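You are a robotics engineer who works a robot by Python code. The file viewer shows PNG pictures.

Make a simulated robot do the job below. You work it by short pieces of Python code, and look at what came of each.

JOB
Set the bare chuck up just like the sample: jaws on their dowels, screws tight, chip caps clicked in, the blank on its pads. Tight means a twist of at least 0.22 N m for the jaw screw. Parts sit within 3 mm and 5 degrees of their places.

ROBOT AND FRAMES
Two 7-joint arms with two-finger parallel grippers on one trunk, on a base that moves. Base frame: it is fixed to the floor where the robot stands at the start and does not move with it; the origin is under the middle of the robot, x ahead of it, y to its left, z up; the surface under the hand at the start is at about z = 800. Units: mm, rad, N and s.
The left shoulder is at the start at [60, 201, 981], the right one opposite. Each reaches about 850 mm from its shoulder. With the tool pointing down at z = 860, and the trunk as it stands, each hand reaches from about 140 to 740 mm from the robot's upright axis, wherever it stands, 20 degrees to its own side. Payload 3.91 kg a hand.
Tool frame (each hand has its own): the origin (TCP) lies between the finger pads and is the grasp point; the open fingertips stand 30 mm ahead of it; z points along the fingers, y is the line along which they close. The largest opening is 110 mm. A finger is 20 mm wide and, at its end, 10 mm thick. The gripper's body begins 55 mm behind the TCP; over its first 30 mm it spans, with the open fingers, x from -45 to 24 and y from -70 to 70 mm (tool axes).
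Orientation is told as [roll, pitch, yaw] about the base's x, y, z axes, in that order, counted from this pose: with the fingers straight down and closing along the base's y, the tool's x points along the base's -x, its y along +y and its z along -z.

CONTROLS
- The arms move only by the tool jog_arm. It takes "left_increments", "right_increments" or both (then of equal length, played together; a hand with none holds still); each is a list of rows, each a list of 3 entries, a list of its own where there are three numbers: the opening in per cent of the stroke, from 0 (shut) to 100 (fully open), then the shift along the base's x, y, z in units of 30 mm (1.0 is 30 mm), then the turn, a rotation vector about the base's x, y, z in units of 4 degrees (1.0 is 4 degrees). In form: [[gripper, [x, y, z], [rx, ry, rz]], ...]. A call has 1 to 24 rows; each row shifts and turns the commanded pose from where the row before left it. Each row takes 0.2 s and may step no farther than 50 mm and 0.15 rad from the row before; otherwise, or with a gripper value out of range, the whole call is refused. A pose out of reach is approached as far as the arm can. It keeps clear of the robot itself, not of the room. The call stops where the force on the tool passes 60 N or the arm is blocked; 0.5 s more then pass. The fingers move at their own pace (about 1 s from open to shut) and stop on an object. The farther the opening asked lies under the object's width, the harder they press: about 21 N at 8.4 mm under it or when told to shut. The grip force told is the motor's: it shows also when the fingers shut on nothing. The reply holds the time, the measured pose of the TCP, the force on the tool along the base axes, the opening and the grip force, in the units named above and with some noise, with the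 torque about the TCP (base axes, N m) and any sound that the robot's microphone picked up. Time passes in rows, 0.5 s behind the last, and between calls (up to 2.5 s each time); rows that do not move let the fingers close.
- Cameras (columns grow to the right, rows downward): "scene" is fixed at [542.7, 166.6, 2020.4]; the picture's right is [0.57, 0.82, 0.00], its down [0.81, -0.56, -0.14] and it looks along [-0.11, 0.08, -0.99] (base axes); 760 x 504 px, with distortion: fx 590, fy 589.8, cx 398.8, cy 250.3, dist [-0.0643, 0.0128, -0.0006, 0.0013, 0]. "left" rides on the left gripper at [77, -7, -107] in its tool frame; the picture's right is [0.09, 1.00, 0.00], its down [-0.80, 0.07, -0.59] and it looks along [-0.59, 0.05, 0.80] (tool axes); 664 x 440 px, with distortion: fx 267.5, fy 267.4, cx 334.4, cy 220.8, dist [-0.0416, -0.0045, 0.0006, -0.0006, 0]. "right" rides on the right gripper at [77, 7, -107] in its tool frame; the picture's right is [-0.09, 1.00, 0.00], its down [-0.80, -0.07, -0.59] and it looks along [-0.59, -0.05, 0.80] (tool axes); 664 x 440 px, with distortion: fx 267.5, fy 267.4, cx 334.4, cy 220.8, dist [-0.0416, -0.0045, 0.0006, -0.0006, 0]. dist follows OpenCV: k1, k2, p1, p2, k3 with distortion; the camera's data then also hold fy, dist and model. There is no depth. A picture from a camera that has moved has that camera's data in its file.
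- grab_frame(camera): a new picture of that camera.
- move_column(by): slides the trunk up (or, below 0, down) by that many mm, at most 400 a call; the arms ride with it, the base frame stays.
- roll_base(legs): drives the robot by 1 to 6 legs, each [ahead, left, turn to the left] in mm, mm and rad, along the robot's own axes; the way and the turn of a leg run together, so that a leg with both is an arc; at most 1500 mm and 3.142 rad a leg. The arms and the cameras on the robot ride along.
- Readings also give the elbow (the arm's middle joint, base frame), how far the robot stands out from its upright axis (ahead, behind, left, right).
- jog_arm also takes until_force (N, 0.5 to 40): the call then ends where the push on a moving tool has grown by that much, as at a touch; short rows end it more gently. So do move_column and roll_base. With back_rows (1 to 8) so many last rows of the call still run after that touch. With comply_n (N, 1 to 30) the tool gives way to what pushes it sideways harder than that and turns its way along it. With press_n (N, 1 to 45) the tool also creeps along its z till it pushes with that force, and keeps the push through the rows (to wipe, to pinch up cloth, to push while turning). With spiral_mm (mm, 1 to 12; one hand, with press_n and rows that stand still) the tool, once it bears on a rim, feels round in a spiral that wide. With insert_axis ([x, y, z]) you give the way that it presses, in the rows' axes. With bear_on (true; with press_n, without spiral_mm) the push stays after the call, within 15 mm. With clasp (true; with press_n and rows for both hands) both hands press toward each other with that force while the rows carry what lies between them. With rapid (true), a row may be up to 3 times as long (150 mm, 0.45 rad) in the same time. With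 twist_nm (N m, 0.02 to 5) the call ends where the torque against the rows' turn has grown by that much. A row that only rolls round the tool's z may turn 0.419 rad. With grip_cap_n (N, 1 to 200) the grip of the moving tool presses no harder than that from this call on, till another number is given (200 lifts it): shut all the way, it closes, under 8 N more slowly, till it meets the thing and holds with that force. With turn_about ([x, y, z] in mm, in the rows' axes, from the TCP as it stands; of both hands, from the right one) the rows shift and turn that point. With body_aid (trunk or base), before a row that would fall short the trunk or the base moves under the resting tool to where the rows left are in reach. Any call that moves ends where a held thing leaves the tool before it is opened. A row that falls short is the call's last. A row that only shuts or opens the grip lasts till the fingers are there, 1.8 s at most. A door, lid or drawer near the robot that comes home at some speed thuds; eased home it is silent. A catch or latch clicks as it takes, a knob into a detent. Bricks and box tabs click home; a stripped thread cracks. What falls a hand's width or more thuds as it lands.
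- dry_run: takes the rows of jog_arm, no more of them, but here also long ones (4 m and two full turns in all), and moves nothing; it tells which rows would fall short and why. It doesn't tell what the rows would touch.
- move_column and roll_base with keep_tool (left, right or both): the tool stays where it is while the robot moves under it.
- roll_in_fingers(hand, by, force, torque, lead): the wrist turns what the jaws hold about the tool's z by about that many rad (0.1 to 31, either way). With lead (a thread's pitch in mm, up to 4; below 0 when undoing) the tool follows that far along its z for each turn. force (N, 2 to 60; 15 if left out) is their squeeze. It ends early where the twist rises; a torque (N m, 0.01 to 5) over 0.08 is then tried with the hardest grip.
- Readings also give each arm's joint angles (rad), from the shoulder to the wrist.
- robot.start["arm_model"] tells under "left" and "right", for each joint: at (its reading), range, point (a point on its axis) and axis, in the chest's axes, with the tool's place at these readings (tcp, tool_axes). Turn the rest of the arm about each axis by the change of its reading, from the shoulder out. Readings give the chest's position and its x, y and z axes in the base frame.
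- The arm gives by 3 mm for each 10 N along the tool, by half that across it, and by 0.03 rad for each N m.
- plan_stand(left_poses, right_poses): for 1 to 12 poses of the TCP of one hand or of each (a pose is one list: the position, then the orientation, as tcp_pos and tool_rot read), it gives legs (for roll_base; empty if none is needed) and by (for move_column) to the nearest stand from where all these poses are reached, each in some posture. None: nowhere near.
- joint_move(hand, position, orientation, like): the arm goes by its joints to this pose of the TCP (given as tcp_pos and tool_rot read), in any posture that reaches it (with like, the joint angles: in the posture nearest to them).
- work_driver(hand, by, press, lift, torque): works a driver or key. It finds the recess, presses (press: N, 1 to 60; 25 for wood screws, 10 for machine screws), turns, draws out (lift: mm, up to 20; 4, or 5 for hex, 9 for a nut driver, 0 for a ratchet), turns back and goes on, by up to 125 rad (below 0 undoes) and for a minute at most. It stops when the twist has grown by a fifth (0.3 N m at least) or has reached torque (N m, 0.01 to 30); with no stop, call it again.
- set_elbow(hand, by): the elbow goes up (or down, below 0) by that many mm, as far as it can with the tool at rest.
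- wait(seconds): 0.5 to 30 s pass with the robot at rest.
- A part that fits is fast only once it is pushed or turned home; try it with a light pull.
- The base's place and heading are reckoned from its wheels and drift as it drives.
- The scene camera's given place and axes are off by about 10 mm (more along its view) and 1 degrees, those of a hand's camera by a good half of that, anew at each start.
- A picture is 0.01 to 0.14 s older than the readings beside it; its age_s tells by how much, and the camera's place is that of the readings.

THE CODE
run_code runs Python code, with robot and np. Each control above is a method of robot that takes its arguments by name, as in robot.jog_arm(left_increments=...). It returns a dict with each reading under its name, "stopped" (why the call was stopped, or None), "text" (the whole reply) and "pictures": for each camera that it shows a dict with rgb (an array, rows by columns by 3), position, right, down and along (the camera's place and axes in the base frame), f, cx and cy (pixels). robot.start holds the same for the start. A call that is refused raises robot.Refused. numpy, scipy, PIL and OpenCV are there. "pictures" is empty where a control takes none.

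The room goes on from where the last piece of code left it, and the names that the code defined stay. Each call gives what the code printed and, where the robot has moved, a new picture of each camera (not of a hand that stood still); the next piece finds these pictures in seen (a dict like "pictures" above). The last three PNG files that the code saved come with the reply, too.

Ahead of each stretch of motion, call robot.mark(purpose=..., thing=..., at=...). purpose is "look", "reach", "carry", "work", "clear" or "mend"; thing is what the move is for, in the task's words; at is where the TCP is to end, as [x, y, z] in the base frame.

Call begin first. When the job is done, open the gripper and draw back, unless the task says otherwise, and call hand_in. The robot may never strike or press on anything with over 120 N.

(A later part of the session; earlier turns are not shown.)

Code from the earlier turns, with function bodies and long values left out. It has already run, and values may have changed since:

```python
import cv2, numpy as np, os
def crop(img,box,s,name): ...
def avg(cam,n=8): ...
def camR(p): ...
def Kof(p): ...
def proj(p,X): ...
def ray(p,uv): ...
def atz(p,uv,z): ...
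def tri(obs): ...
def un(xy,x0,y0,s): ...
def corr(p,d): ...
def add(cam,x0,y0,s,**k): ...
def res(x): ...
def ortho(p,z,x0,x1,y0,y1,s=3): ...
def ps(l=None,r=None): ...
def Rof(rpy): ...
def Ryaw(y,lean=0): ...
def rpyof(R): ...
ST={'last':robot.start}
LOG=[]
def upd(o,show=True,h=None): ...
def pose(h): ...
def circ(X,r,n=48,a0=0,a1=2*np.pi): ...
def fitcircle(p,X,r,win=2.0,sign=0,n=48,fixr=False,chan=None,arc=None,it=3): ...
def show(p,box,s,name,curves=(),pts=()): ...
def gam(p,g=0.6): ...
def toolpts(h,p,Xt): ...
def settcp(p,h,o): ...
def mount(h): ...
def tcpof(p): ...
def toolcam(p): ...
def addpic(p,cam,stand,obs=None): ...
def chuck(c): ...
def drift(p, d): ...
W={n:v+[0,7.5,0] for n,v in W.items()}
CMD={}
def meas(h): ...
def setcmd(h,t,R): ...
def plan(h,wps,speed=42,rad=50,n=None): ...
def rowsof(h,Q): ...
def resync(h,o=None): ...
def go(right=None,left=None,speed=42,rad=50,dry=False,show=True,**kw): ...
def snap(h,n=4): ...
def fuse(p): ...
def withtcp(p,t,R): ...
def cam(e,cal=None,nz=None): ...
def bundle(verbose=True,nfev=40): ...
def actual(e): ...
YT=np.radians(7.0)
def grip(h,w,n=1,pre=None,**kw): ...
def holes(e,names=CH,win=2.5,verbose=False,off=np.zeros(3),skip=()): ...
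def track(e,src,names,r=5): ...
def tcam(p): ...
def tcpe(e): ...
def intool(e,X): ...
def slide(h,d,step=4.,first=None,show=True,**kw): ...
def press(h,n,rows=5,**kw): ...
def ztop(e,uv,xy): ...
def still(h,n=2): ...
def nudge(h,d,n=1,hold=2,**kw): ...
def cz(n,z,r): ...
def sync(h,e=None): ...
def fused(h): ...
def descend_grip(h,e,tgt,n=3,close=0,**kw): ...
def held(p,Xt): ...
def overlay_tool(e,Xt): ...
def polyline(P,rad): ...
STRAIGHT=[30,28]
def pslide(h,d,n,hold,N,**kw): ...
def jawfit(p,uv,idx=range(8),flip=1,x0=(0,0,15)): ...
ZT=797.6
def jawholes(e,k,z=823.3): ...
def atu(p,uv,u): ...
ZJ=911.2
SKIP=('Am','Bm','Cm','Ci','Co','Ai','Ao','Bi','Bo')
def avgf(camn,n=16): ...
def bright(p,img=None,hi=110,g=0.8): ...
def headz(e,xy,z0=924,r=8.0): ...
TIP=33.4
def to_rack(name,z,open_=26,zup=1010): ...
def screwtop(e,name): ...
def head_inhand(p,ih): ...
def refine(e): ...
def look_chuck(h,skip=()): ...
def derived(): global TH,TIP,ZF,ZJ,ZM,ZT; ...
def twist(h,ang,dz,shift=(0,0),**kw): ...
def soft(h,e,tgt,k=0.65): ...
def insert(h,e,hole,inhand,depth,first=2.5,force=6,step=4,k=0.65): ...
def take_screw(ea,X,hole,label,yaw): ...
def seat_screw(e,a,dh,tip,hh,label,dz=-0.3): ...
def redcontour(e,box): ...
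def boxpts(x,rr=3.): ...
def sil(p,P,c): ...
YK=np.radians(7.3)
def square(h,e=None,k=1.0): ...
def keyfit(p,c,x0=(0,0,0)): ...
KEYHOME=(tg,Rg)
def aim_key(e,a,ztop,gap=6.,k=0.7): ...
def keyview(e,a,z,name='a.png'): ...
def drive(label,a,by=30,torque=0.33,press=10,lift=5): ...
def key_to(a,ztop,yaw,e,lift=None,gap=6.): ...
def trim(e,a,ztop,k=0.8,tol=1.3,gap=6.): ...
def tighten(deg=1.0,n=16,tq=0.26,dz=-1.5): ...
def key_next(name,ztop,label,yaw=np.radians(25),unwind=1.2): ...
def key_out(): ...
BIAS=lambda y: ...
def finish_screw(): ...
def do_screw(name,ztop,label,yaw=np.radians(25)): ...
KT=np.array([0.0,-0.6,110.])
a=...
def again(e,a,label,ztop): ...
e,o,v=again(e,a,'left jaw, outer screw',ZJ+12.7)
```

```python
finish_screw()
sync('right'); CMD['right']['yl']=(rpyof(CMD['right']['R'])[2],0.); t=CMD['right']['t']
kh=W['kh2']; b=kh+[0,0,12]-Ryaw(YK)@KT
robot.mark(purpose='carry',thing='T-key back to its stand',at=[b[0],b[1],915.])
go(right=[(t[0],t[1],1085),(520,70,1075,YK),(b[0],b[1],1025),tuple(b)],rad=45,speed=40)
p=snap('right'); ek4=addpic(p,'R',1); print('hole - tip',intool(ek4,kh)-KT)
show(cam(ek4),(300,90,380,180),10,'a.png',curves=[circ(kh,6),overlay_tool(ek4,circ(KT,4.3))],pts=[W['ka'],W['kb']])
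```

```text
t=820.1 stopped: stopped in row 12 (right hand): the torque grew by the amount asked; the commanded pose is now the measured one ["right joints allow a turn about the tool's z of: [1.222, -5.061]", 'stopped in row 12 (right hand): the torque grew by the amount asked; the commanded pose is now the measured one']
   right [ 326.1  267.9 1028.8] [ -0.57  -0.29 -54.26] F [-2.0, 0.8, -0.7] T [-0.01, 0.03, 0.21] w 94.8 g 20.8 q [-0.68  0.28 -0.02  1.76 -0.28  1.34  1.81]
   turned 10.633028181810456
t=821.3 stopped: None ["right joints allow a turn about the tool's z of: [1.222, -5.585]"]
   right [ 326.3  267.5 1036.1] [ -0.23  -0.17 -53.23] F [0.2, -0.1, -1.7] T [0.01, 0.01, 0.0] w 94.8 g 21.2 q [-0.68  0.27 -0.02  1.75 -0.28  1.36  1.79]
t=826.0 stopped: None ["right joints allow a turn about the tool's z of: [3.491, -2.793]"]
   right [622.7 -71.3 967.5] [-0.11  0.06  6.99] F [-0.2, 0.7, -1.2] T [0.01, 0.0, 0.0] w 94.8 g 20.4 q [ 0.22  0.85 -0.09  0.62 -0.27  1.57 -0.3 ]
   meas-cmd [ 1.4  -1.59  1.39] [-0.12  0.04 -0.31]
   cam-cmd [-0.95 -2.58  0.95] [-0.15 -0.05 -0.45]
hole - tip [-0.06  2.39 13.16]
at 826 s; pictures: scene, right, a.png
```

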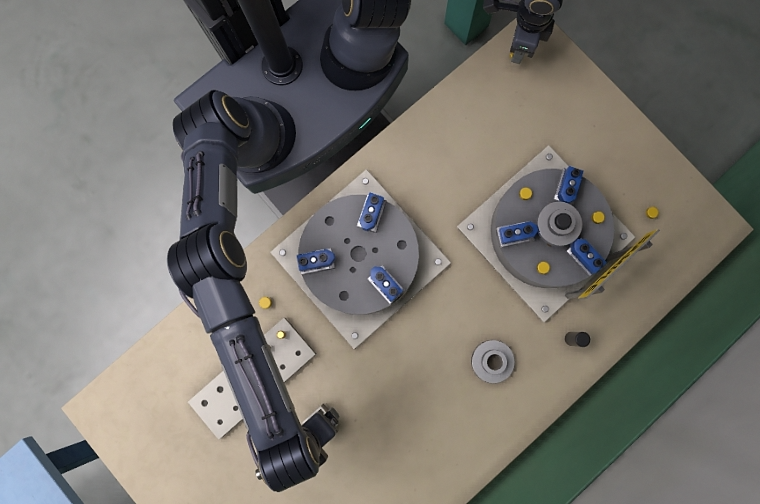

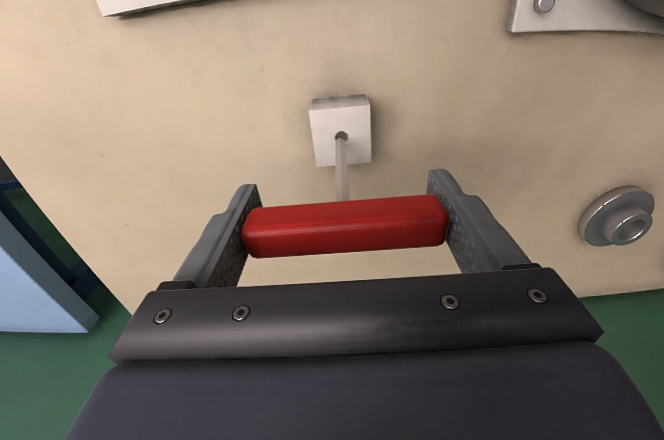

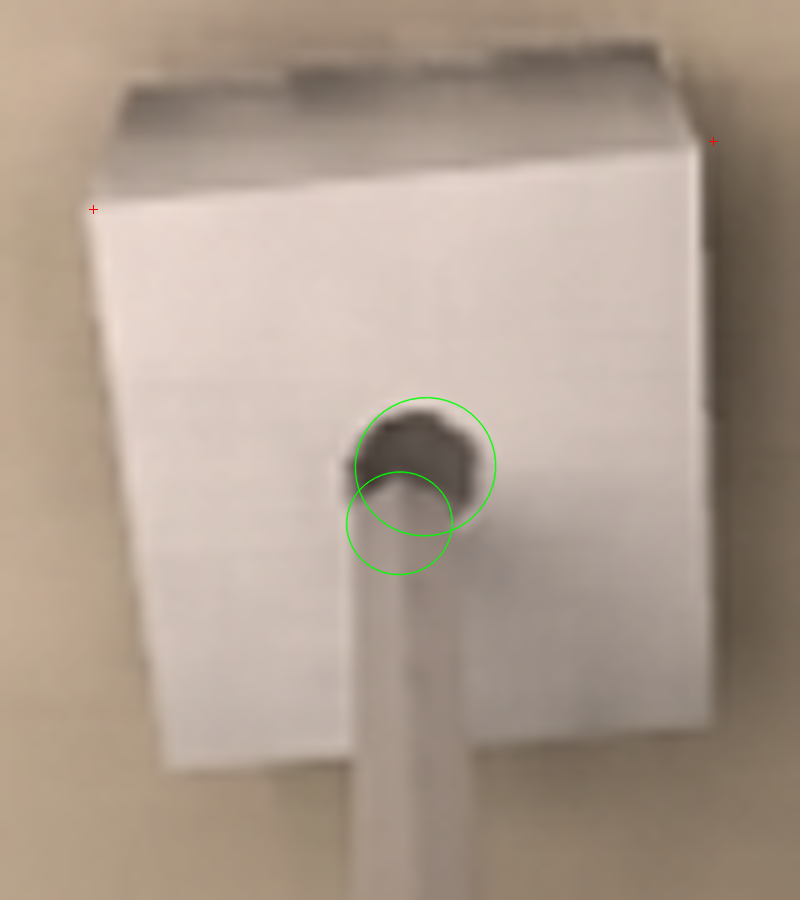

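```python
t,R=tcpe(ek4); d=R@np.array([-0.15,0.75,0])
o=slide('right',[0,0,-54],step=5,first=[d[0],d[1],-4],until_force=5)
print(fused('right')[0],KEYHOME[0])
```

```text
t=829.0 stopped: stopped in row 12 (right hand): the force on the tool changed by as much as was asked; the commanded pose now lies on the row's line, as far along as the tool got ["right joints allow a turn about the tool's z of: [3.491, -2.793]", "stopped in row 12 (right hand): the force on the tool changed by as much as was asked; the commanded pose now lies on the row's line, as far along as the tool got"]
   right [621.1 -69.7 914.5] [-0.11  0.    6.99] F [1.1, -0.6, 0.2] T [-0.04, -0.07, -0.02] w 94.8 g 20.6 q [ 0.24  0.86 -0.1   0.76 -0.26  1.42 -0.29]
[620.1  -69.25 914.53] [619.99 -69.57 915.23]
at 829 s; pictures: scene, right
```

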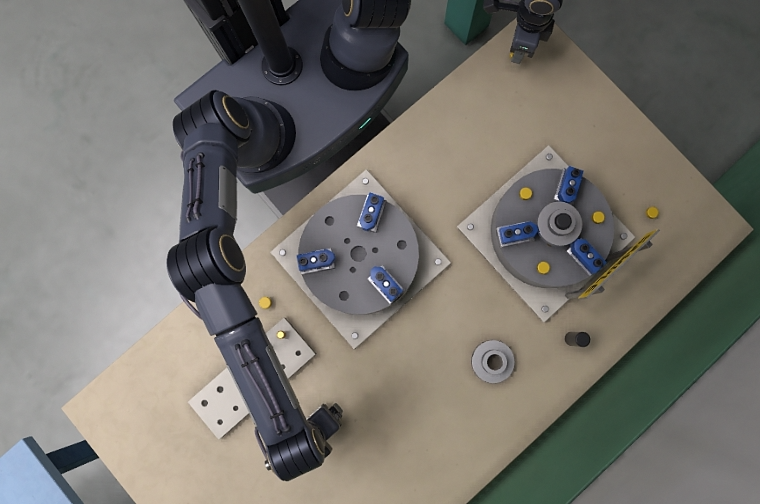

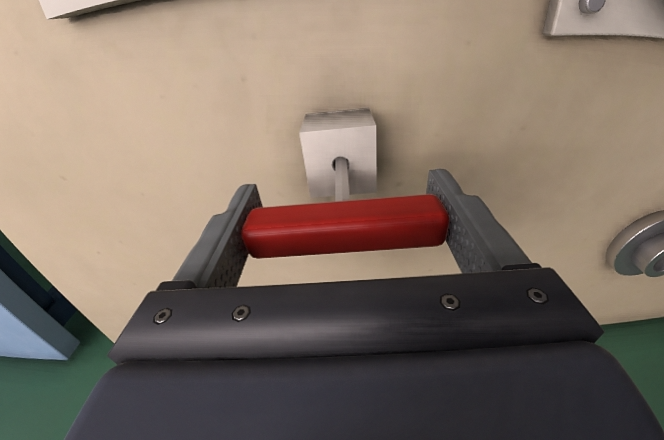

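```python
robot.mark(purpose='clear',thing='T-key',at=[621.,-70.,985.])
o=grip('right',110)
sync('right'); t=CMD['right']['t']; c0=W['cap0']; print(c0,W['cap1'],W['cap2'],TIP,ZT,ZF)
robot.mark(purpose='reach',thing='first chip cap',at=(c0+[0,0,24]).tolist())
STRAIGHT[:]=[50,28]
go(right=[(t[0],t[1],1000),(480,-55,985,YT,0,65),(c0[0],c0[1],935,YT,0,40),(c0[0],c0[1],c0[2]+42)],rad=45); STRAIGHT[:]=[30,28]
p=snap('right'); ea=addpic(p,'R',1)
def captop(e,X,r=12.7):
    p=cam(e); yw=rpyof(tcpe(e)[1])[2]
    f=fitcircle(p,X,r,win=5,sign=-1,chan=[.5,.5,-1],arc=(yw-1.5,yw+1.5),fixr=False); print('   cap by picture',f['X']-X,'r %.2f rms %.2f n %.2f'%(f['r'],f['rms'],f['n']))
    f=fitcircle(p,X,r,win=5,sign=-1,chan=[.5,.5,-1],arc=(yw-1.5,yw+1.5),fixr=True); print('   in tool',intool(e,f['X'])); return f['X']
X=captop(ea,c0)
show(cam(ea),(290,120,400,220),9,'a.png',curves=[circ(X,12.7),circ(X-[0,0,10],12.7),circ([*X[:2],ZT],8.7)])
```

```text
t=829.8 stopped: None ["right joints allow a turn about the tool's z of: [3.491, -2.793]"]
   right [620.7 -70.  914.8] [-0.11  0.    6.99] F [0.1, -0.4, -0.4] T [0.03, -0.04, 0.0] w 109.8 g 0.1 q [ 0.24  0.86 -0.1   0.76 -0.26  1.42 -0.29]
[355.61 -32.63 817.25] [209.06 715.64 816.83] [660.61 749.19 813.69] 31.757252440377236 799.2127475596227 874.2365863728058
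t=832.6 stopped: None ["right joints allow a turn about the tool's z of: [4.538, -2.967]"]
   right [357.2 -32.8 861.1] [0.23 0.23 7.22] F [0.1, 0.1, -0.6] T [0.0, -0.02, 0.04] w 40.3 g 0.1 q [ 0.21  0.22 -0.19  2.05 -0.4   0.79 -0.13]
   meas-cmd [ 1.59 -0.17  1.85] [0.2  0.26 0.22]
   cam-cmd [0.16 0.29 0.96] [0.12 0.15 0.17]
   cap by picture [ 0.91 -0.47  0.  ] r 11.71 rms 0.22 n 1.00
   in tool [ 1.07 -0.85 43.41]
at 833 s; pictures: scene, right, a.png
```

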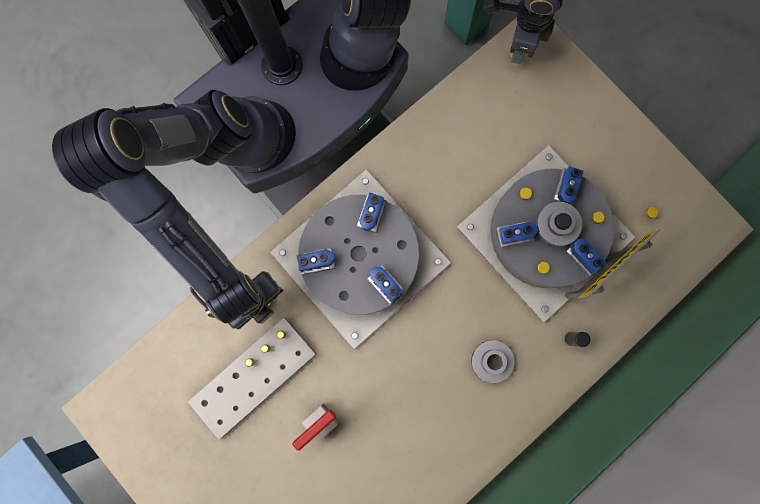

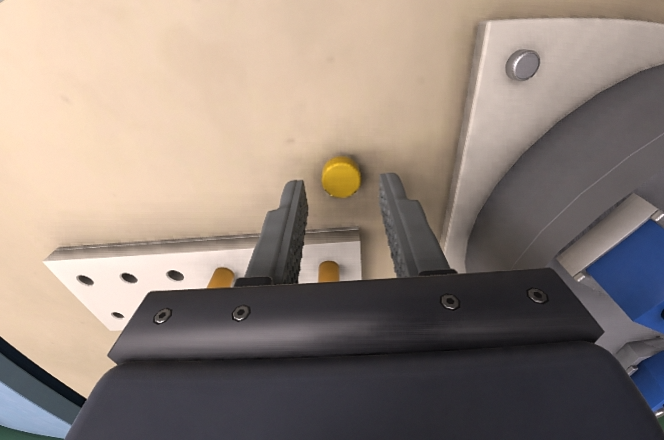

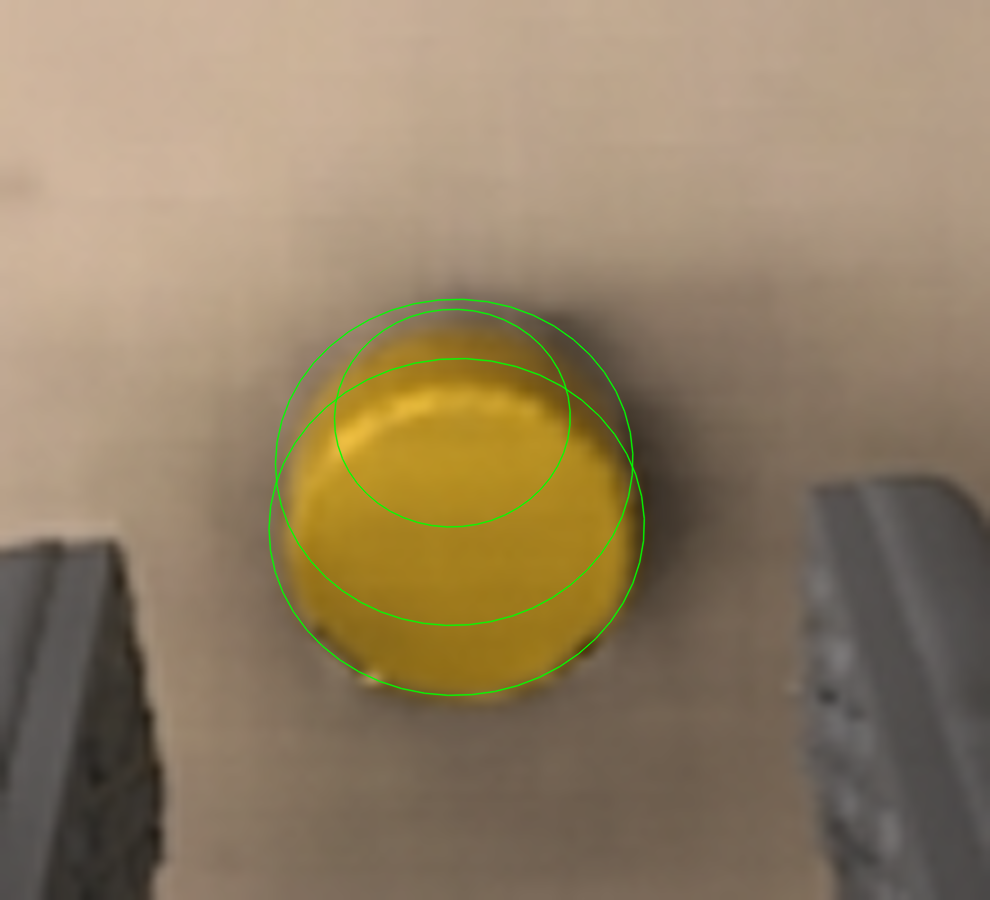

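```python
X=captop(ea,c0,11.75)
o=descend_grip('right',ea,soft('right',ea,X+[0,0,23.7]))
tg,Rg=fused('right'); ih=(X-tg)@Rg; print('   in hand',ih)
assert 21<o['right_gripper_width']<26
def cap_inhand(p,z,x=0):
    f=fitcircle(tcam(p),[x,0,z],11.75,win=5,sign=-1,chan=[.5,.5,-1],arc=(np.radians(125),np.radians(235)),fixr=True); print('   cap in hand',f['X'],'rms %.2f n %.2f'%(f['rms'],f['n'])); return f['X']
hh=cap_inhand(snap('right'),ih[2],ih[0])
t=CMD['right']['t']; a=W['c2']; b=a-Ryaw(YT)@[hh[0],0,0]
robot.mark(purpose='carry',thing='first chip cap',at=[*a[:2],908.])
go(right=[(t[0],t[1],915),(410,30,965),(b[0],b[1],975),(b[0],b[1],ZF+18+hh[2]+8)],rad=40)
e=look_chuck('right',skip=SKIP+('c2',)); hh=cap_inhand(e['p'],ih[2],ih[0]); print('hole in tool',intool(e,a))
show(cam(e),(290,120,400,220),9,'a.png',curves=[circ(a,8.95),overlay_tool(e,circ(hh,11.75)),overlay_tool(e,circ(hh+[0,0,10],11.75))])
```

```text
cap by picture [ 0.9  -0.48  0.  ] r 11.72 rms 0.22 n 1.00
   in tool [-0.06 -0.69 43.4 ]
t=834.2 stopped: None ["right joints allow a turn about the tool's z of: [4.538, -3.142]"]
   right [356.4 -34.1 840.4] [0.23 0.23 7.22] F [0.3, -0.8, -0.8] T [0.01, -0.03, -0.02] w 22.8 g 21.1 q [ 0.23  0.27 -0.2   2.07 -0.41  0.72 -0.13]
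   in hand [-1.35  0.51 23.61]
   cam-cmd [-1.69 -0.47  0.94] [0.1  0.28 0.14]
   cap in hand [-0.41 -0.36 23.61] rms 0.17 n 1.00
t=836.4 stopped: None ["right joints allow a turn about the tool's z of: [4.014, -3.491]"]
   right [444.4 110.6 923.6] [0.23 0.11 7.22] F [-0.3, 0.0, -0.1] T [0.0, -0.02, 0.0] w 22.8 g 21.1 q [-0.09  0.39 -0.01  1.74 -0.39  1.07  0.27]
   meas-cmd [ 2.96 -1.97 -0.25] [0.21 0.14 0.22]
   cam-cmd [ 2.32  0.21 -0.28] [0.14 0.1  0.01]
   tcp by picture [444.16 111.97 923.1 ] [0.15 0.11 7.08] nz [ 0.08  0.28 -0.49] n 4 rms 0.70
    ['ctr', 'p1', 'p2', 'c1']
   tcp by picture [444.18 111.97 923.1 ] [0.15 0.11 7.09] nz [ 0.1   0.27 -0.49] n 4 rms 0.64
   cap in hand [-0.48 -0.32 23.61] rms 0.16 n 1.00
hole in tool [ 2.13  0.81 48.87]
at 836 s; pictures: scene, right, a.png
```

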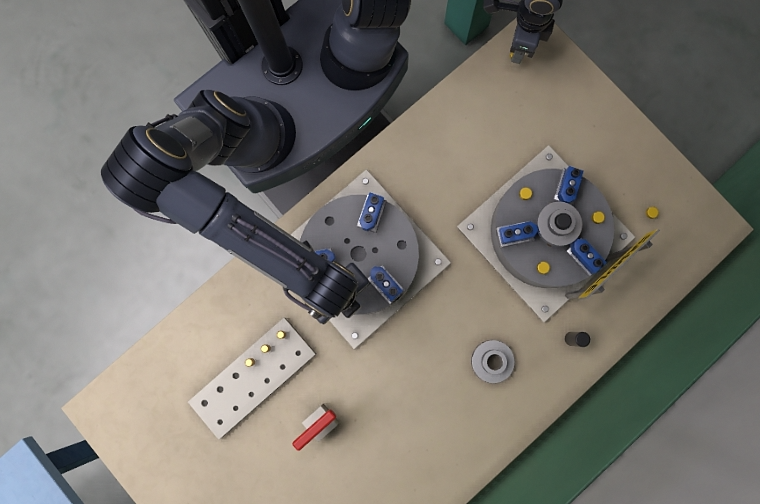

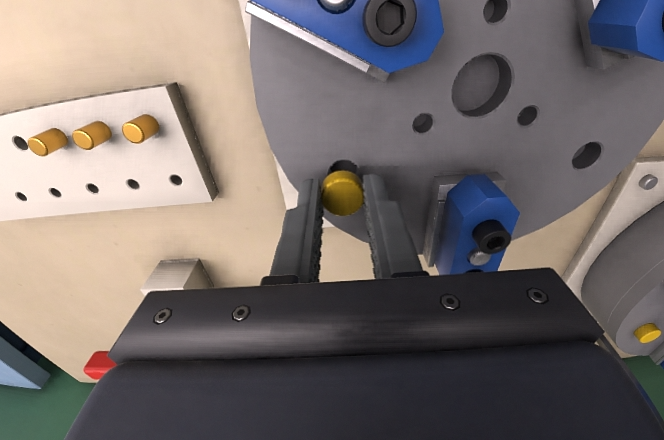

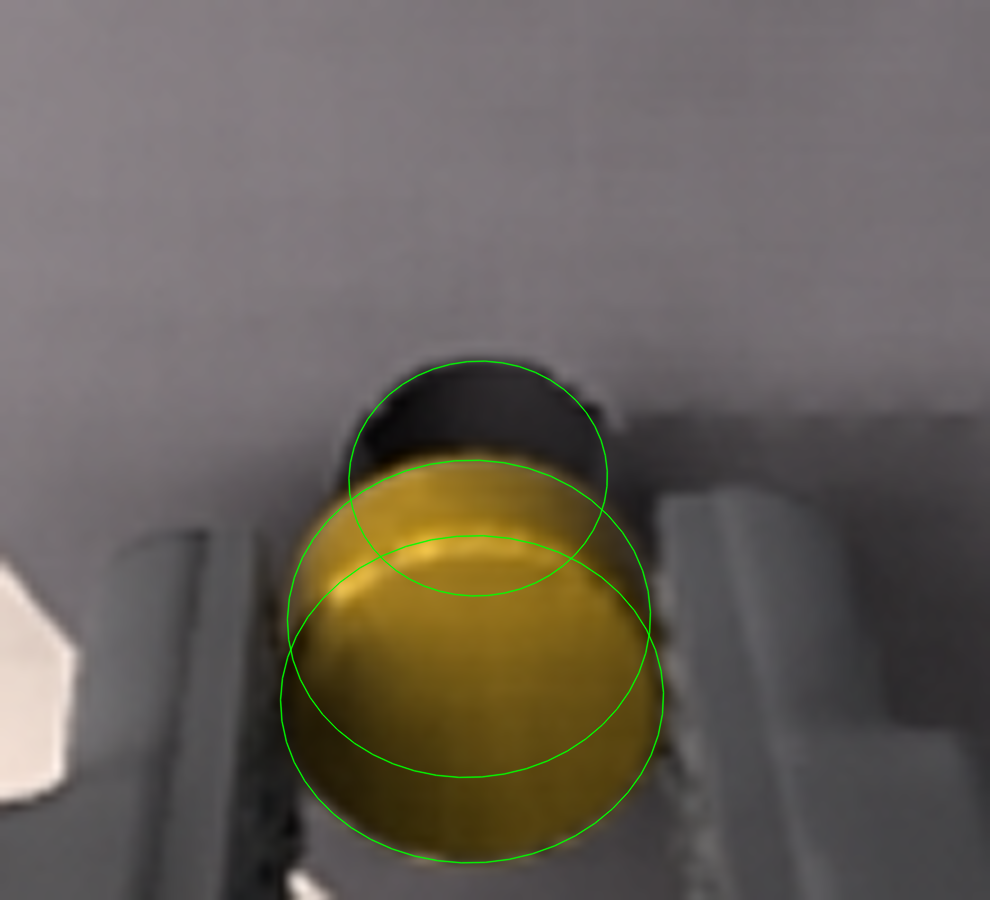

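```python
o=insert('right',e,a,hh+[0.2,0,18],10,force=7,step=3,k=0.7)
e=look_chuck('right',skip=SKIP+('c2',)); print('cap top over face',tcpe(e)[0][2]-hh[2]-ZF,'hole in tool',intool(e,a))
show(cam(e),(290,120,400,220),9,'a.png',curves=[circ(a,8.95),overlay_tool(e,circ(hh,11.75)),overlay_tool(e,circ(hh+[0,0,10],11.75))])
```

```text
shift [-2.55  0.83 -7.25] track err [ 2.74 -0.6  -0.75] -> [-1.95  0.65 -7.25]
t=838.1 stopped: stopped in row 6 (right hand): the force on the tool changed by as much as was asked; the commanded pose now lies on the row's line, as far along as the tool got ["right joints allow a turn about the tool's z of: [4.014, -3.84]", "stopped in row 6 (right hand): the force on the tool changed by as much as was asked; the commanded pose now lies on the row's line, as far along as the tool got"]
   right [441.8 113.  915.1] [0.17 0.   7.22] F [1.0, -1.1, 0.1] T [-0.07, -0.05, 0.0] w 22.8 g 20.9 q [-0.1   0.4  -0.02  1.77 -0.4   1.04  0.28]
   cam-cmd [-2.11  0.18 -0.8 ] [-0.17 -0.1  -0.16]
   tcp by picture [441.08 113.77 914.84] [-0.03  0.01  7.11] nz [0.33 0.68 0.14] n 5 rms 0.86
    ['ctr', 'p0', 'p1', 'p2', 'c1']
   tcp by picture [441.08 113.78 914.81] [-0.03  0.01  7.1 ] nz [0.33 0.7  0.1 ] n 5 rms 0.88
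cap top over face 16.95680381805198 hole in tool [-0.63 -1.23 40.57]
at 838 s; pictures: scene, right, a.png
```

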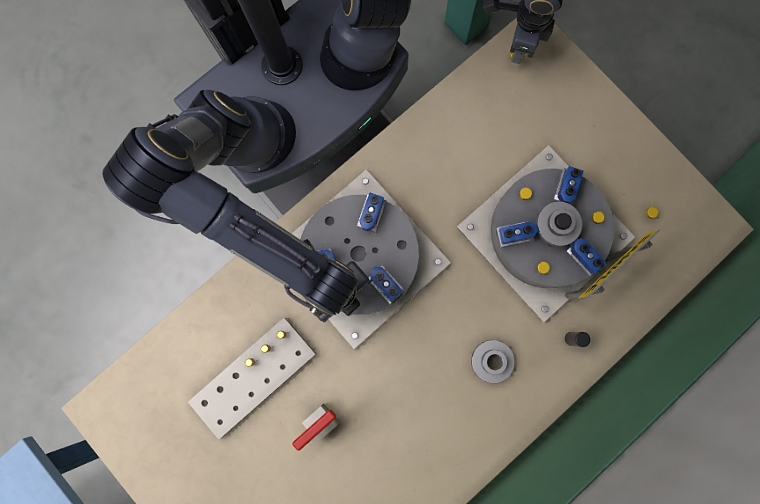

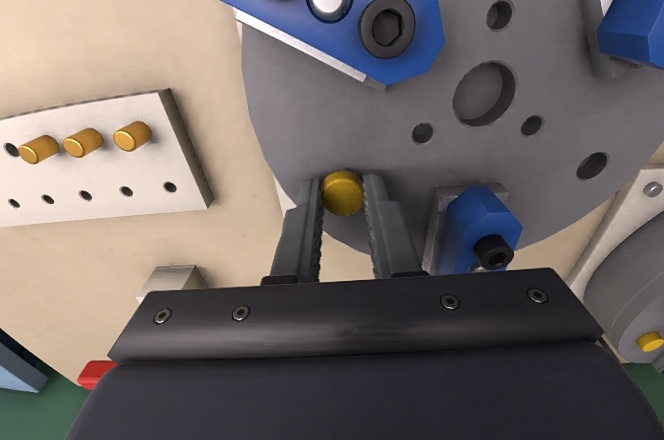

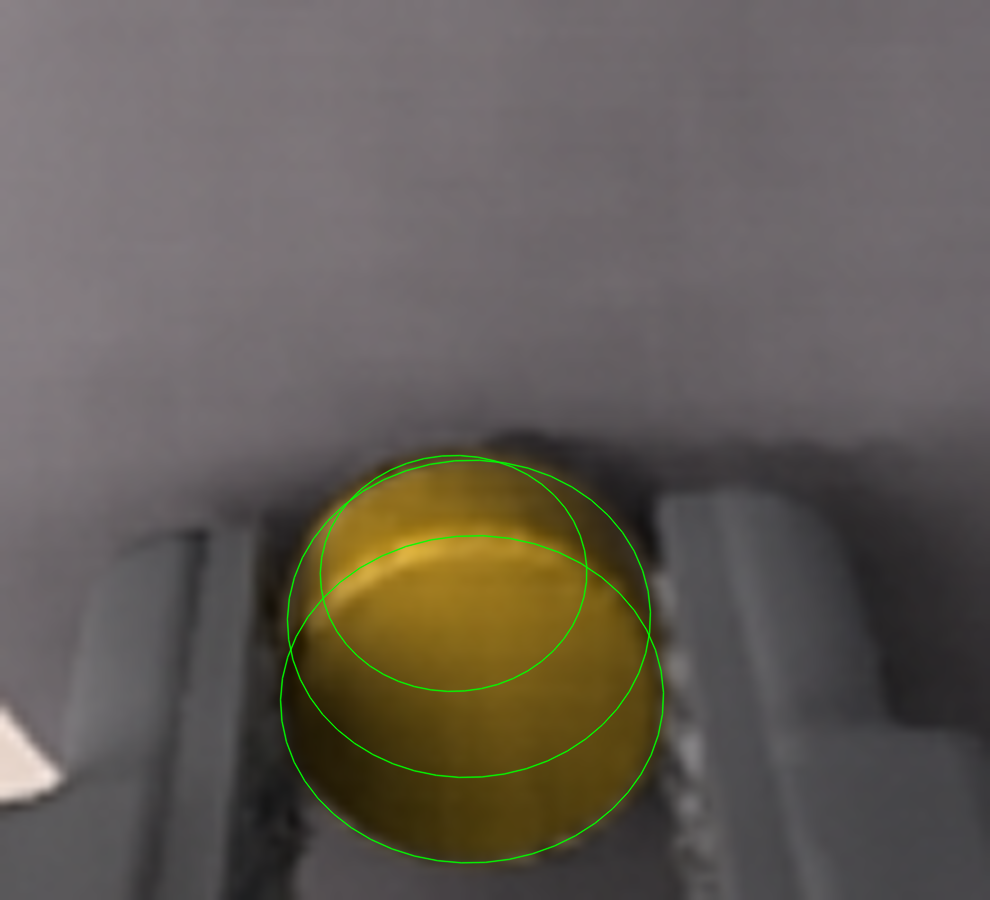

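```python
robot.mark(purpose='work',thing='first chip cap: click in',at=[*a[:2],908.])
t,R=tcpe(e)
o=pslide('right',R@np.array([-0.2,-0.8,0]),2,7,14)
e=look_chuck('right',skip=SKIP+('c2',)); print('cap top over face',tcpe(e)[0][2]-hh[2]-ZF,'hole in tool',intool(e,a)); cap_inhand(e['p'],hh[2],hh[0])
show(cam(e),(290,120,400,220),9,'a.png',curves=[circ(a,8.95),circ(a+[0,0,10],11.75),circ(a,11.75)])
```

```text
t=840.0 stopped: None ["right joints allow a turn about the tool's z of: [4.014, -3.665]", 'heard: snap']
   right [442.2 113.9 907.5] [ 0.11 -0.29  7.1 ] F [3.3, -0.9, 13.5] T [-0.02, -0.05, -0.02] w 22.8 g 21.5 q [-0.09  0.41 -0.02  1.77 -0.4   1.01  0.28]
   cam-cmd [-1.51 -0.73  1.4 ] [-0.02 -0.02 -0.08]
   tcp by picture [441.97 112.89 908.19] [ 0.04 -0.27  7.1 ] nz [ 0.52 -0.65 -0.01] n 4 rms 0.88
    ['ctr', 'p1', 'p2', 'c1']
   tcp by picture [441.98 112.89 908.19] [ 0.04 -0.27  7.1 ] nz [ 0.54 -0.64 -0.01] n 4 rms 0.86
cap top over face 10.337263306058048 hole in tool [ 0.33 -0.28 33.95]
   cap in hand [-0.48 -0.24 23.61] rms 0.15 n 1.00
at 840 s; pictures: scene, right, a.png
```

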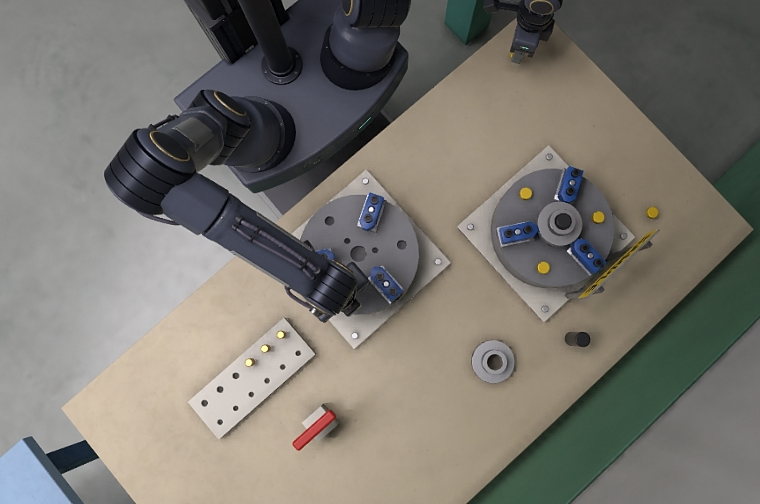

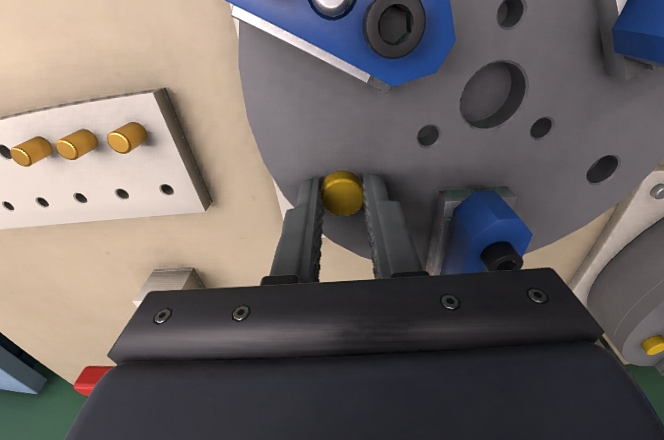

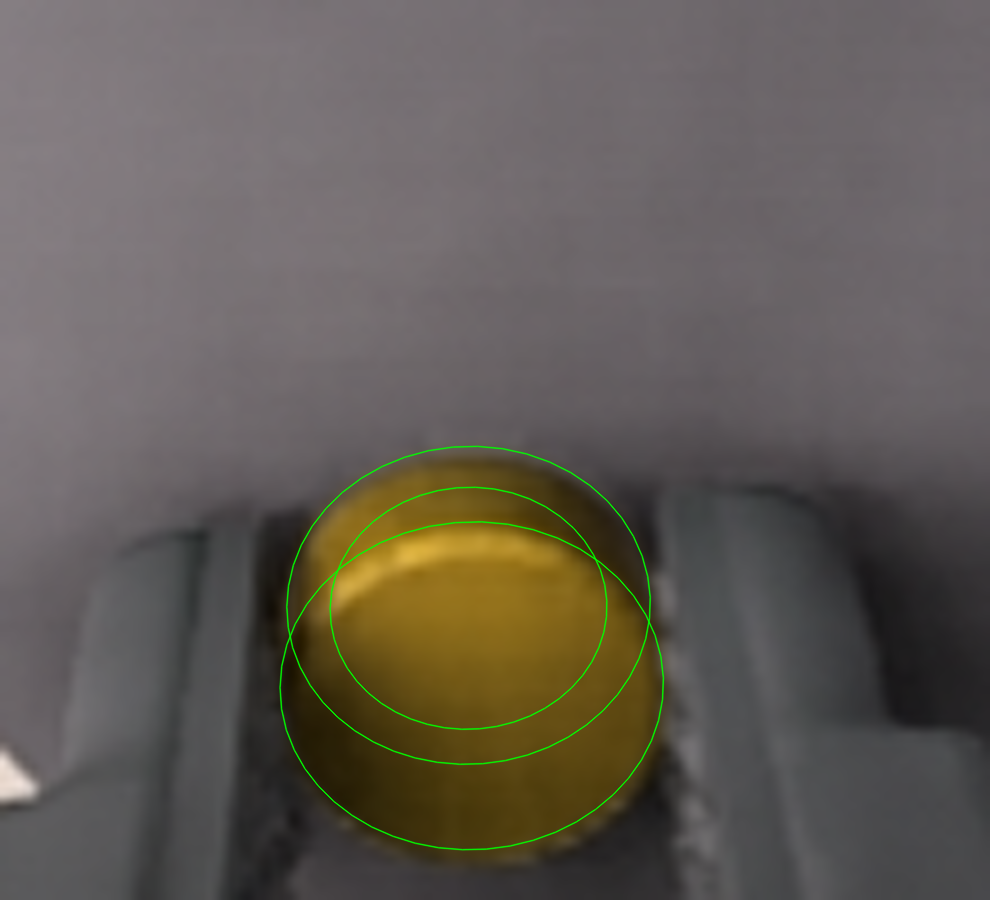

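```python
robot.mark(purpose='work',thing='first chip cap: light pull',at=[*a[:2],909.])
z0=tcpe(e)[0][2]
o=nudge('right',[0.3,0,6.0],3,hold=2)
e=look_chuck('right',skip=SKIP+('c2',)); print('rose',tcpe(e)[0][2]-z0); cap_inhand(e['p'],hh[2],hh[0])
```

```text
t=841.1 stopped: None ["right joints allow a turn about the tool's z of: [4.014, -3.84]"]
   right [442.1 113.9 907.5] [ 0.17 -0.46  6.99] F [5.5, 0.0, 1.6] T [0.09, -0.09, -0.02] w 22.8 g 21.5 q [-0.09  0.41 -0.02  1.78 -0.4   1.    0.28]
   cam-cmd [-1.47 -0.67 -4.6 ] [ 0.1  -0.31  0.02]
   tcp by picture [441.85 112.82 908.26] [ 0.13 -0.52  7.09] nz [ 0.29 -0.74  0.06] n 4 rms 0.74
    ['ctr', 'p1', 'p2', 'c1']
   tcp by picture [441.85 112.82 908.25] [ 0.13 -0.52  7.09] nz [ 0.28 -0.74  0.05] n 4 rms 0.72
rose 0.06300811169444387
   cap in hand [-0.56 -0.17 23.61] rms 0.19 n 1.00
at 841 s; pictures: scene
```

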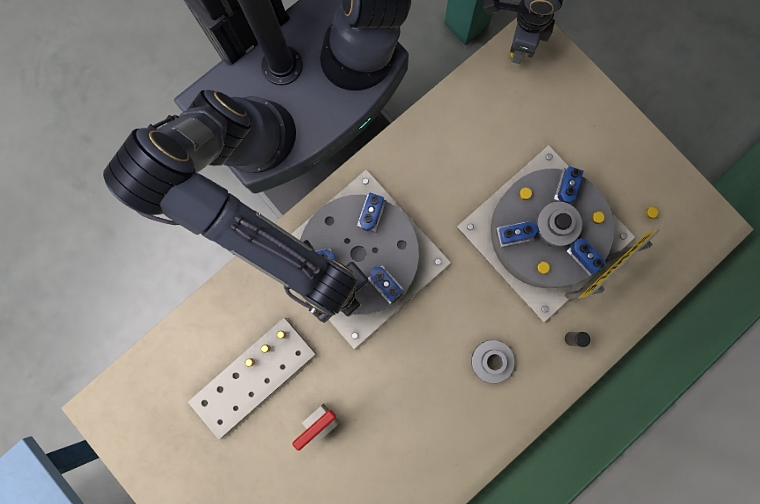

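```python
import inspect
robot.mark(purpose='work',thing='chip cap (light pull)',at=[442,113,909])
o=nudge('right',[0.7,0,3.0],n=1,hold=3)
print(o['text'])
```

```text
t=842.4 stopped: None ["right joints allow a turn about the tool's z of: [4.014, -3.84]", 'heard: pop']
   right [440.7 112.8 912. ] [ 0.17 -0.29  7.1 ] F [0.0, -0.9, -0.4] T [-0.02, 0.0, 0.04] w 22.8 g 20.5 q [-0.09  0.41 -0.02  1.77 -0.4   1.02  0.28]
time_s: 842.4
left_tcp_pos: [210.9, 717.1, 868.2]
left_tool_rot: [-0.007, 0.003, 0.697]
left_contact_force: [-0.4, 0.3, -0.1]
left_mean force: [-0.11, 0.11, 0.11]
left_ft_torque: [-0.01, 0.01, -0.06]
left_gripper_width: 40.6
left_finger_force: 0.1
left_joint angles: [-0.506, 0.182, -1.234, 2.117, -0.129, 0.74, -0.03]
left_elbow: [50.9, 576.9, 1303.8]
right_tcp_pos: [440.7, 112.8, 912.0]
right_tool_rot: [0.003, -0.005, 0.124]
right_contact_force: [0.0, -0.9, -0.4]
right_mean force: [1.0, 0.25, -0.54]
right_ft_torque: [-0.02, 0.0, 0.04]
right_gripper_width: 22.8
right_finger_force: 20.5
right_joint angles: [-0.094, 0.405, -0.021, 1.773, -0.401, 1.021, 0.279]
right_elbow: [189.9, 5.9, 1278.0]
right joints allow a turn about the tool's z of: [4.014, -3.84]
trunk travel left (down, up): [-427.0, 163.0]
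robot x, y, heading: [-32.8, 279.9, 0.107]
stands out: [500.0, 287.0, 468.0, 362.0]
chest position: [-28.9, 280.7, 982.9]
chest axes: [[0.994, 0.1095, -0.0015], [-0.1095, 0.994, -0.0003], [0.0014, 0.0004, 1.0]]
heard: pop
at 842 s; pictures: scene, right
```

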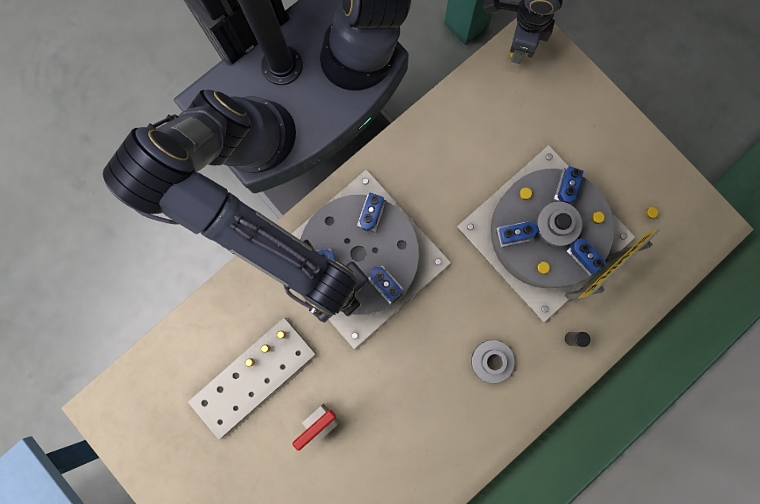

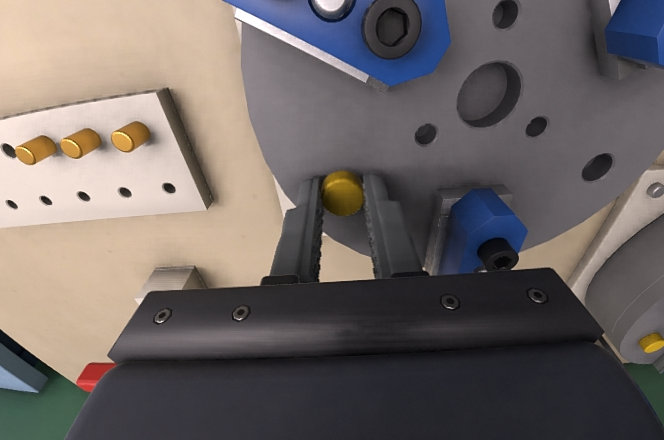

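```python
for o in LOG[-9:]:
    print(o['time_s'],o['right_tcp_pos'],np.degrees(o['right_tool_rot']).round(2),o['right_contact_force'],o.get('right_mean force'),o['right_ft_torque'],o['right_gripper_width'],o['stopped'],[l for l in o['text'].split('\n') if not any(l.startswith(k) for k in ('left_','right','time_s','trunk tr','robot x','stands out','chest'))])
print(robot.start['text'] if 'text' in robot.start else robot.start.keys())
p=snap('right',6); e=addpic(p,'R',1); ns=holes(e,skip=list(SKIP)+['c2'],win=3); refine(e); print(ns)
hh2=cap_inhand(p,23.6); t,R=tcpe(e); print(t+R@hh2, W['c2'])
show(cam(e),(290,140,400,240),8,'a.png',curves=[circ(W['c2']+[0,0,10],11.75)])
```

```text
829.0 [621.1, -69.7, 914.5] [-0.11  0.    6.99] [1.1, -0.6, 0.2] None [-0.04, -0.07, -0.02] 94.8 stopped in row 12 (right hand): the force on the tool changed by as much as was asked; the commanded pose now lies on the row's line, as far along as the tool got ["stopped in row 12 (right hand): the force on the tool changed by as much as was asked; the commanded pose now lies on the row's line, as far along as the tool got"]
829.8 [620.7, -70.0, 914.8] [-0.11  0.    6.99] [0.1, -0.4, -0.4] [0.03, 0.01, 0.13] [0.03, -0.04, 0.0] 109.8 None []
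832.6 [357.2, -32.8, 861.1] [0.23 0.23 7.22] [0.1, 0.1, -0.6] None [0.0, -0.02, 0.04] 40.3 None []
834.2 [356.4, -34.1, 840.4] [0.23 0.23 7.22] [0.3, -0.8, -0.8] [-0.24, 0.04, -0.07] [0.01, -0.03, -0.02] 22.8 None []
836.4 [444.4, 110.6, 923.6] [0.23 0.11 7.22] [-0.3, 0.0, -0.1] None [0.0, -0.02, 0.0] 22.8 None []
838.1 [441.8, 113.0, 915.1] [0.17 0.   7.22] [1.0, -1.1, 0.1] None [-0.07, -0.05, 0.0] 22.8 stopped in row 6 (right hand): the force on the tool changed by as much as was asked; the commanded pose now lies on the row's line, as far along as the tool got ["stopped in row 6 (right hand): the force on the tool changed by as much as was asked; the commanded pose now lies on the row's line, as far along as the tool got"]
840.0 [442.2, 113.9, 907.5] [ 0.11 -0.29  7.1 ] [3.3, -0.9, 13.5] [3.77, -0.93, 9.86] [-0.02, -0.05, -0.02] 22.8 None ['heard: snap']
841.1 [442.1, 113.9, 907.5] [ 0.17 -0.46  6.99] [5.5, 0.0, 1.6] [5.44, 0.16, 1.12] [0.09, -0.09, -0.02] 22.8 None []
842.4 [440.7, 112.8, 912.0] [ 0.17 -0.29  7.1 ] [0.0, -0.9, -0.4] [1.0, 0.25, -0.54] [-0.02, 0.0, 0.04] 22.8 None ['heard: pop']
time_s: 0.0
left_tcp_pos: [362.4, 259.5, 1154.1]
left_tool_rot: [0.0, 0.0, 0.0]
left_contact_force: [-1.1, -0.7, 0.0]
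left_ft_torque: [-0.01, -0.01, 0.0]
left_gripper_width: 110.1
left_finger_force: 0.0
left_joint angles: [-0.187, 0.003, 0.061, 1.445, -0.346, 1.77, 0.192]
left_elbow: [60.9, 317.8, 1299.5]
right_tcp_pos: [374.0, -45.1, 1121.0]
right_tool_rot: [0.001, 0.001, 0.001]
right_contact_force: [-0.5, 0.5, -1.0]
right_ft_torque: [-0.03, -0.01, -0.01]
right_gripper_width: 109.9
right_finger_force: 0.0
right_joint angles: [-0.745, 0.309, -0.056, 1.428, -0.251, 1.632, 0.703]
right_elbow: [136.0, -245.4, 1306.6]
trunk travel left (down, up): [-425.0, 165.0]
robot x, y, heading: [-1.7, 1.3, 0.0]
stands out: [427.0, 287.0, 386.0, 321.0]
chest position: [1.9, 0.2, 980.9]
chest axes: [[1.0, 0.0, -0.0012], [0.0, 1.0, -0.0005], [0.0012, 0.0005, 1.0]]
   cam-cmd [-1.27 -0.79 -6.08] [-0.1  -0.04 -0.02]
   tcp by picture [441.36 112.99 911.66] [ 0.04 -0.27  7.1 ] nz [0.04 0.04 0.45] n 5 rms 0.61
['ctr', 'p0', 'p1', 'p2', 'c1']
   cap in hand [-0.5  -0.23 23.6 ] rms 0.18 n 1.00
[441.99 112.86 888.06] [441.85 112.62 874.24]
at 842 s; pictures: a.png
```

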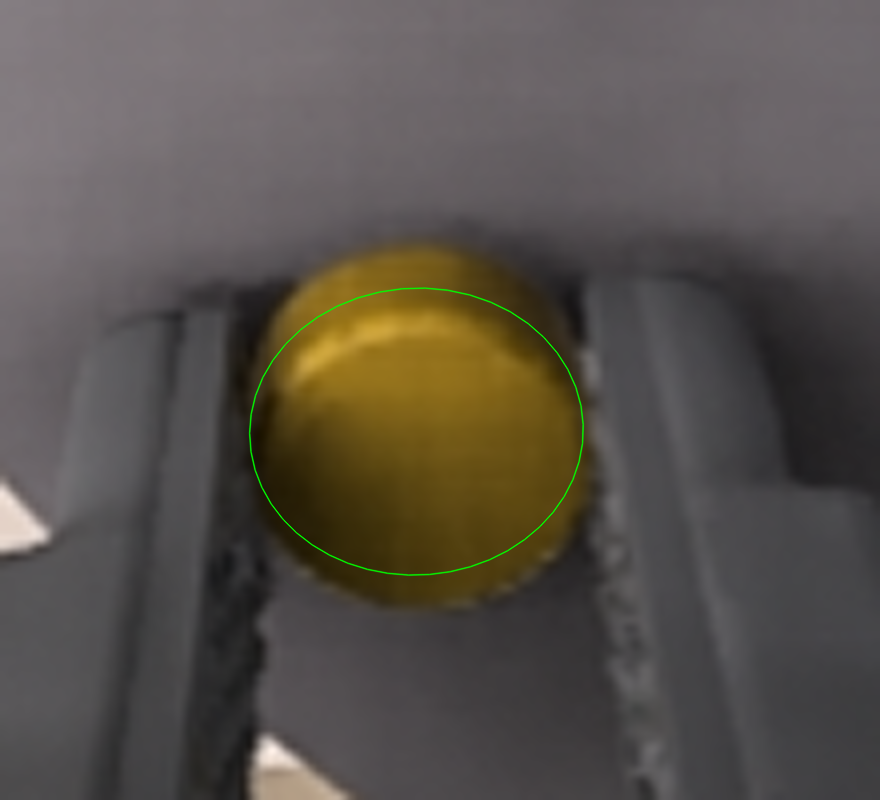

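```python
robot.mark(purpose='mend',thing='chip cap',at=[442,113,908])
o=nudge('right',[0,0,6.0],n=2,hold=0)
o=pslide('right',[0,0,-6],2,8,16)
print(o['right_mean force'])
p=snap('right',6); e=addpic(p,'R',1); ns=holes(e,skip=list(SKIP)+['c2'],win=3); refine(e); print(ns)
hh2=cap_inhand(p,23.6); t,R=tcpe(e); print(t+R@hh2, W['c2'])
```

```text
t=843.1 stopped: None ["right joints allow a turn about the tool's z of: [4.014, -3.491]"]
   right [441.4 112.9 918.1] [ 0.17 -0.29  7.1 ] F [-0.1, 0.3, 0.0] T [-0.02, 0.03, 0.01] w 22.8 g 21.0 q [-0.1   0.4  -0.02  1.77 -0.4   1.04  0.28]
t=845.4 stopped: None ["right joints allow a turn about the tool's z of: [4.014, -3.665]", 'heard: snap']
   right [443.  112.7 905.7] [ 0.   -0.63  7.1 ] F [-0.6, -1.8, 14.1] T [-0.03, -0.01, -0.06] w 22.8 g 20.8 q [-0.09  0.41 -0.02  1.78 -0.41  1.    0.28]
[-1.16, -1.88, 16.21]
   cam-cmd [-1.27  0.05  1.81] [-0.13  0.1  -0.15]
   tcp by picture [441.96 113.02 906.77] [-0.08 -0.56  7.06] nz [-0.41  0.29  0.16] n 4 rms 0.52
['ctr', 'p1', 'p2', 'c1']
   cap in hand [-1.46 -0.44 23.6 ] rms 0.24 n 1.00
[443.7  112.75 883.18] [441.85 112.62 874.24]
at 845 s; pictures: scene, right
```

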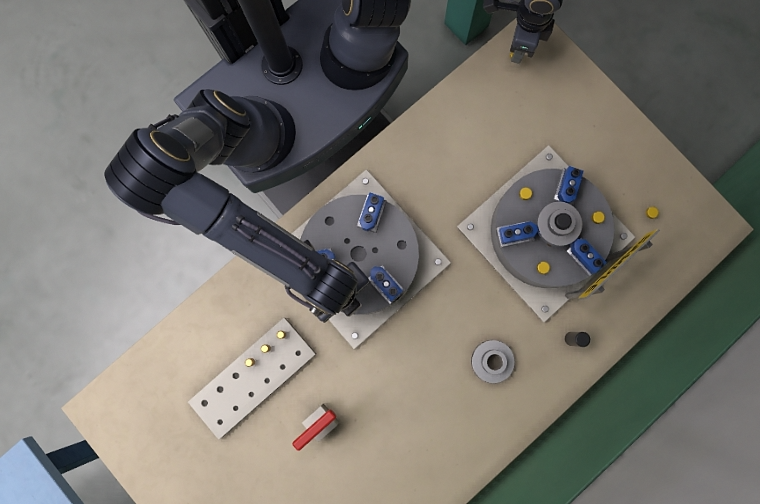

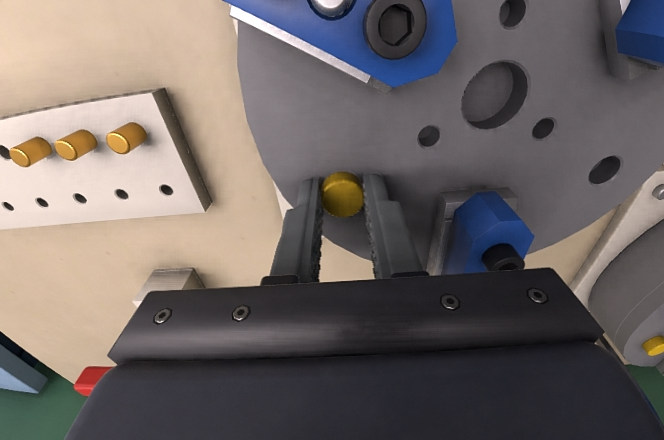

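```python
def lightpull(h,target=-1.8,c=0.36,maxit=5,first=None):
    """ease the press off and go on to a light pull, steering by the measured force"""
    F=np.array(ST['last'].get(h+'_mean force') or ST['last'][h+'_contact_force'])
    z0=np.array(ST['last'][h+'_tcp_pos'])[2]
    for i in range(maxit):
        dz=np.clip((F[2]-target)*c*(0.9 if i==0 else 0.9),0.3,6.5)
        o=nudge(h,[0,0,dz],n=2 if dz>2 else 1,hold=3,); F=np.array(o[h+'_mean force'])
        print('   dz %.2f'%dz,'F',F,'rise %.1f'%(o[h+'_tcp_pos'][2]-z0))
        if 'pop' in o['text'] or F[2]<target+0.7 or o[h+'_tcp_pos'][2]-z0>3.5: break
    return o
robot.mark(purpose='work',thing='chip cap (light pull)',at=[442,113,908])
o=lightpull('right')
```

```text
t=846.5 stopped: None ["right joints allow a turn about the tool's z of: [4.014, -3.665]"]
   right [443.  112.7 905.7] [-0.23 -0.23  7.05] F [-0.4, -2.3, 1.9] T [-0.06, -0.05, -0.04] w 22.8 g 20.8 q [-0.09  0.41 -0.02  1.78 -0.41  1.01  0.28]
   dz 5.84 F [-0.71 -2.02  2.27] rise 0.0
t=847.4 stopped: None ["right joints allow a turn about the tool's z of: [4.014, -3.665]"]
   right [443.  112.7 905.7] [-0.23 -0.23  7.05] F [-0.1, -2.4, -1.2] T [-0.04, -0.05, -0.04] w 22.8 g 21.1 q [-0.09  0.41 -0.02  1.78 -0.41  1.01  0.28]
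   dz 1.32 F [ 0.13 -2.76 -0.84] rise 0.0
t=848.3 stopped: None ["right joints allow a turn about the tool's z of: [4.014, -3.665]"]
   right [443.  112.6 905.7] [ 0.   -0.46  7.1 ] F [1.7, 0.1, -4.3] T [-0.01, -0.09, -0.06] w 22.8 g 21.0 q [-0.09  0.41 -0.02  1.78 -0.41  1.    0.28]
   dz 0.31 F [ 1.32 -0.5  -4.  ] rise 0.0
at 848 s; pictures: scene
```

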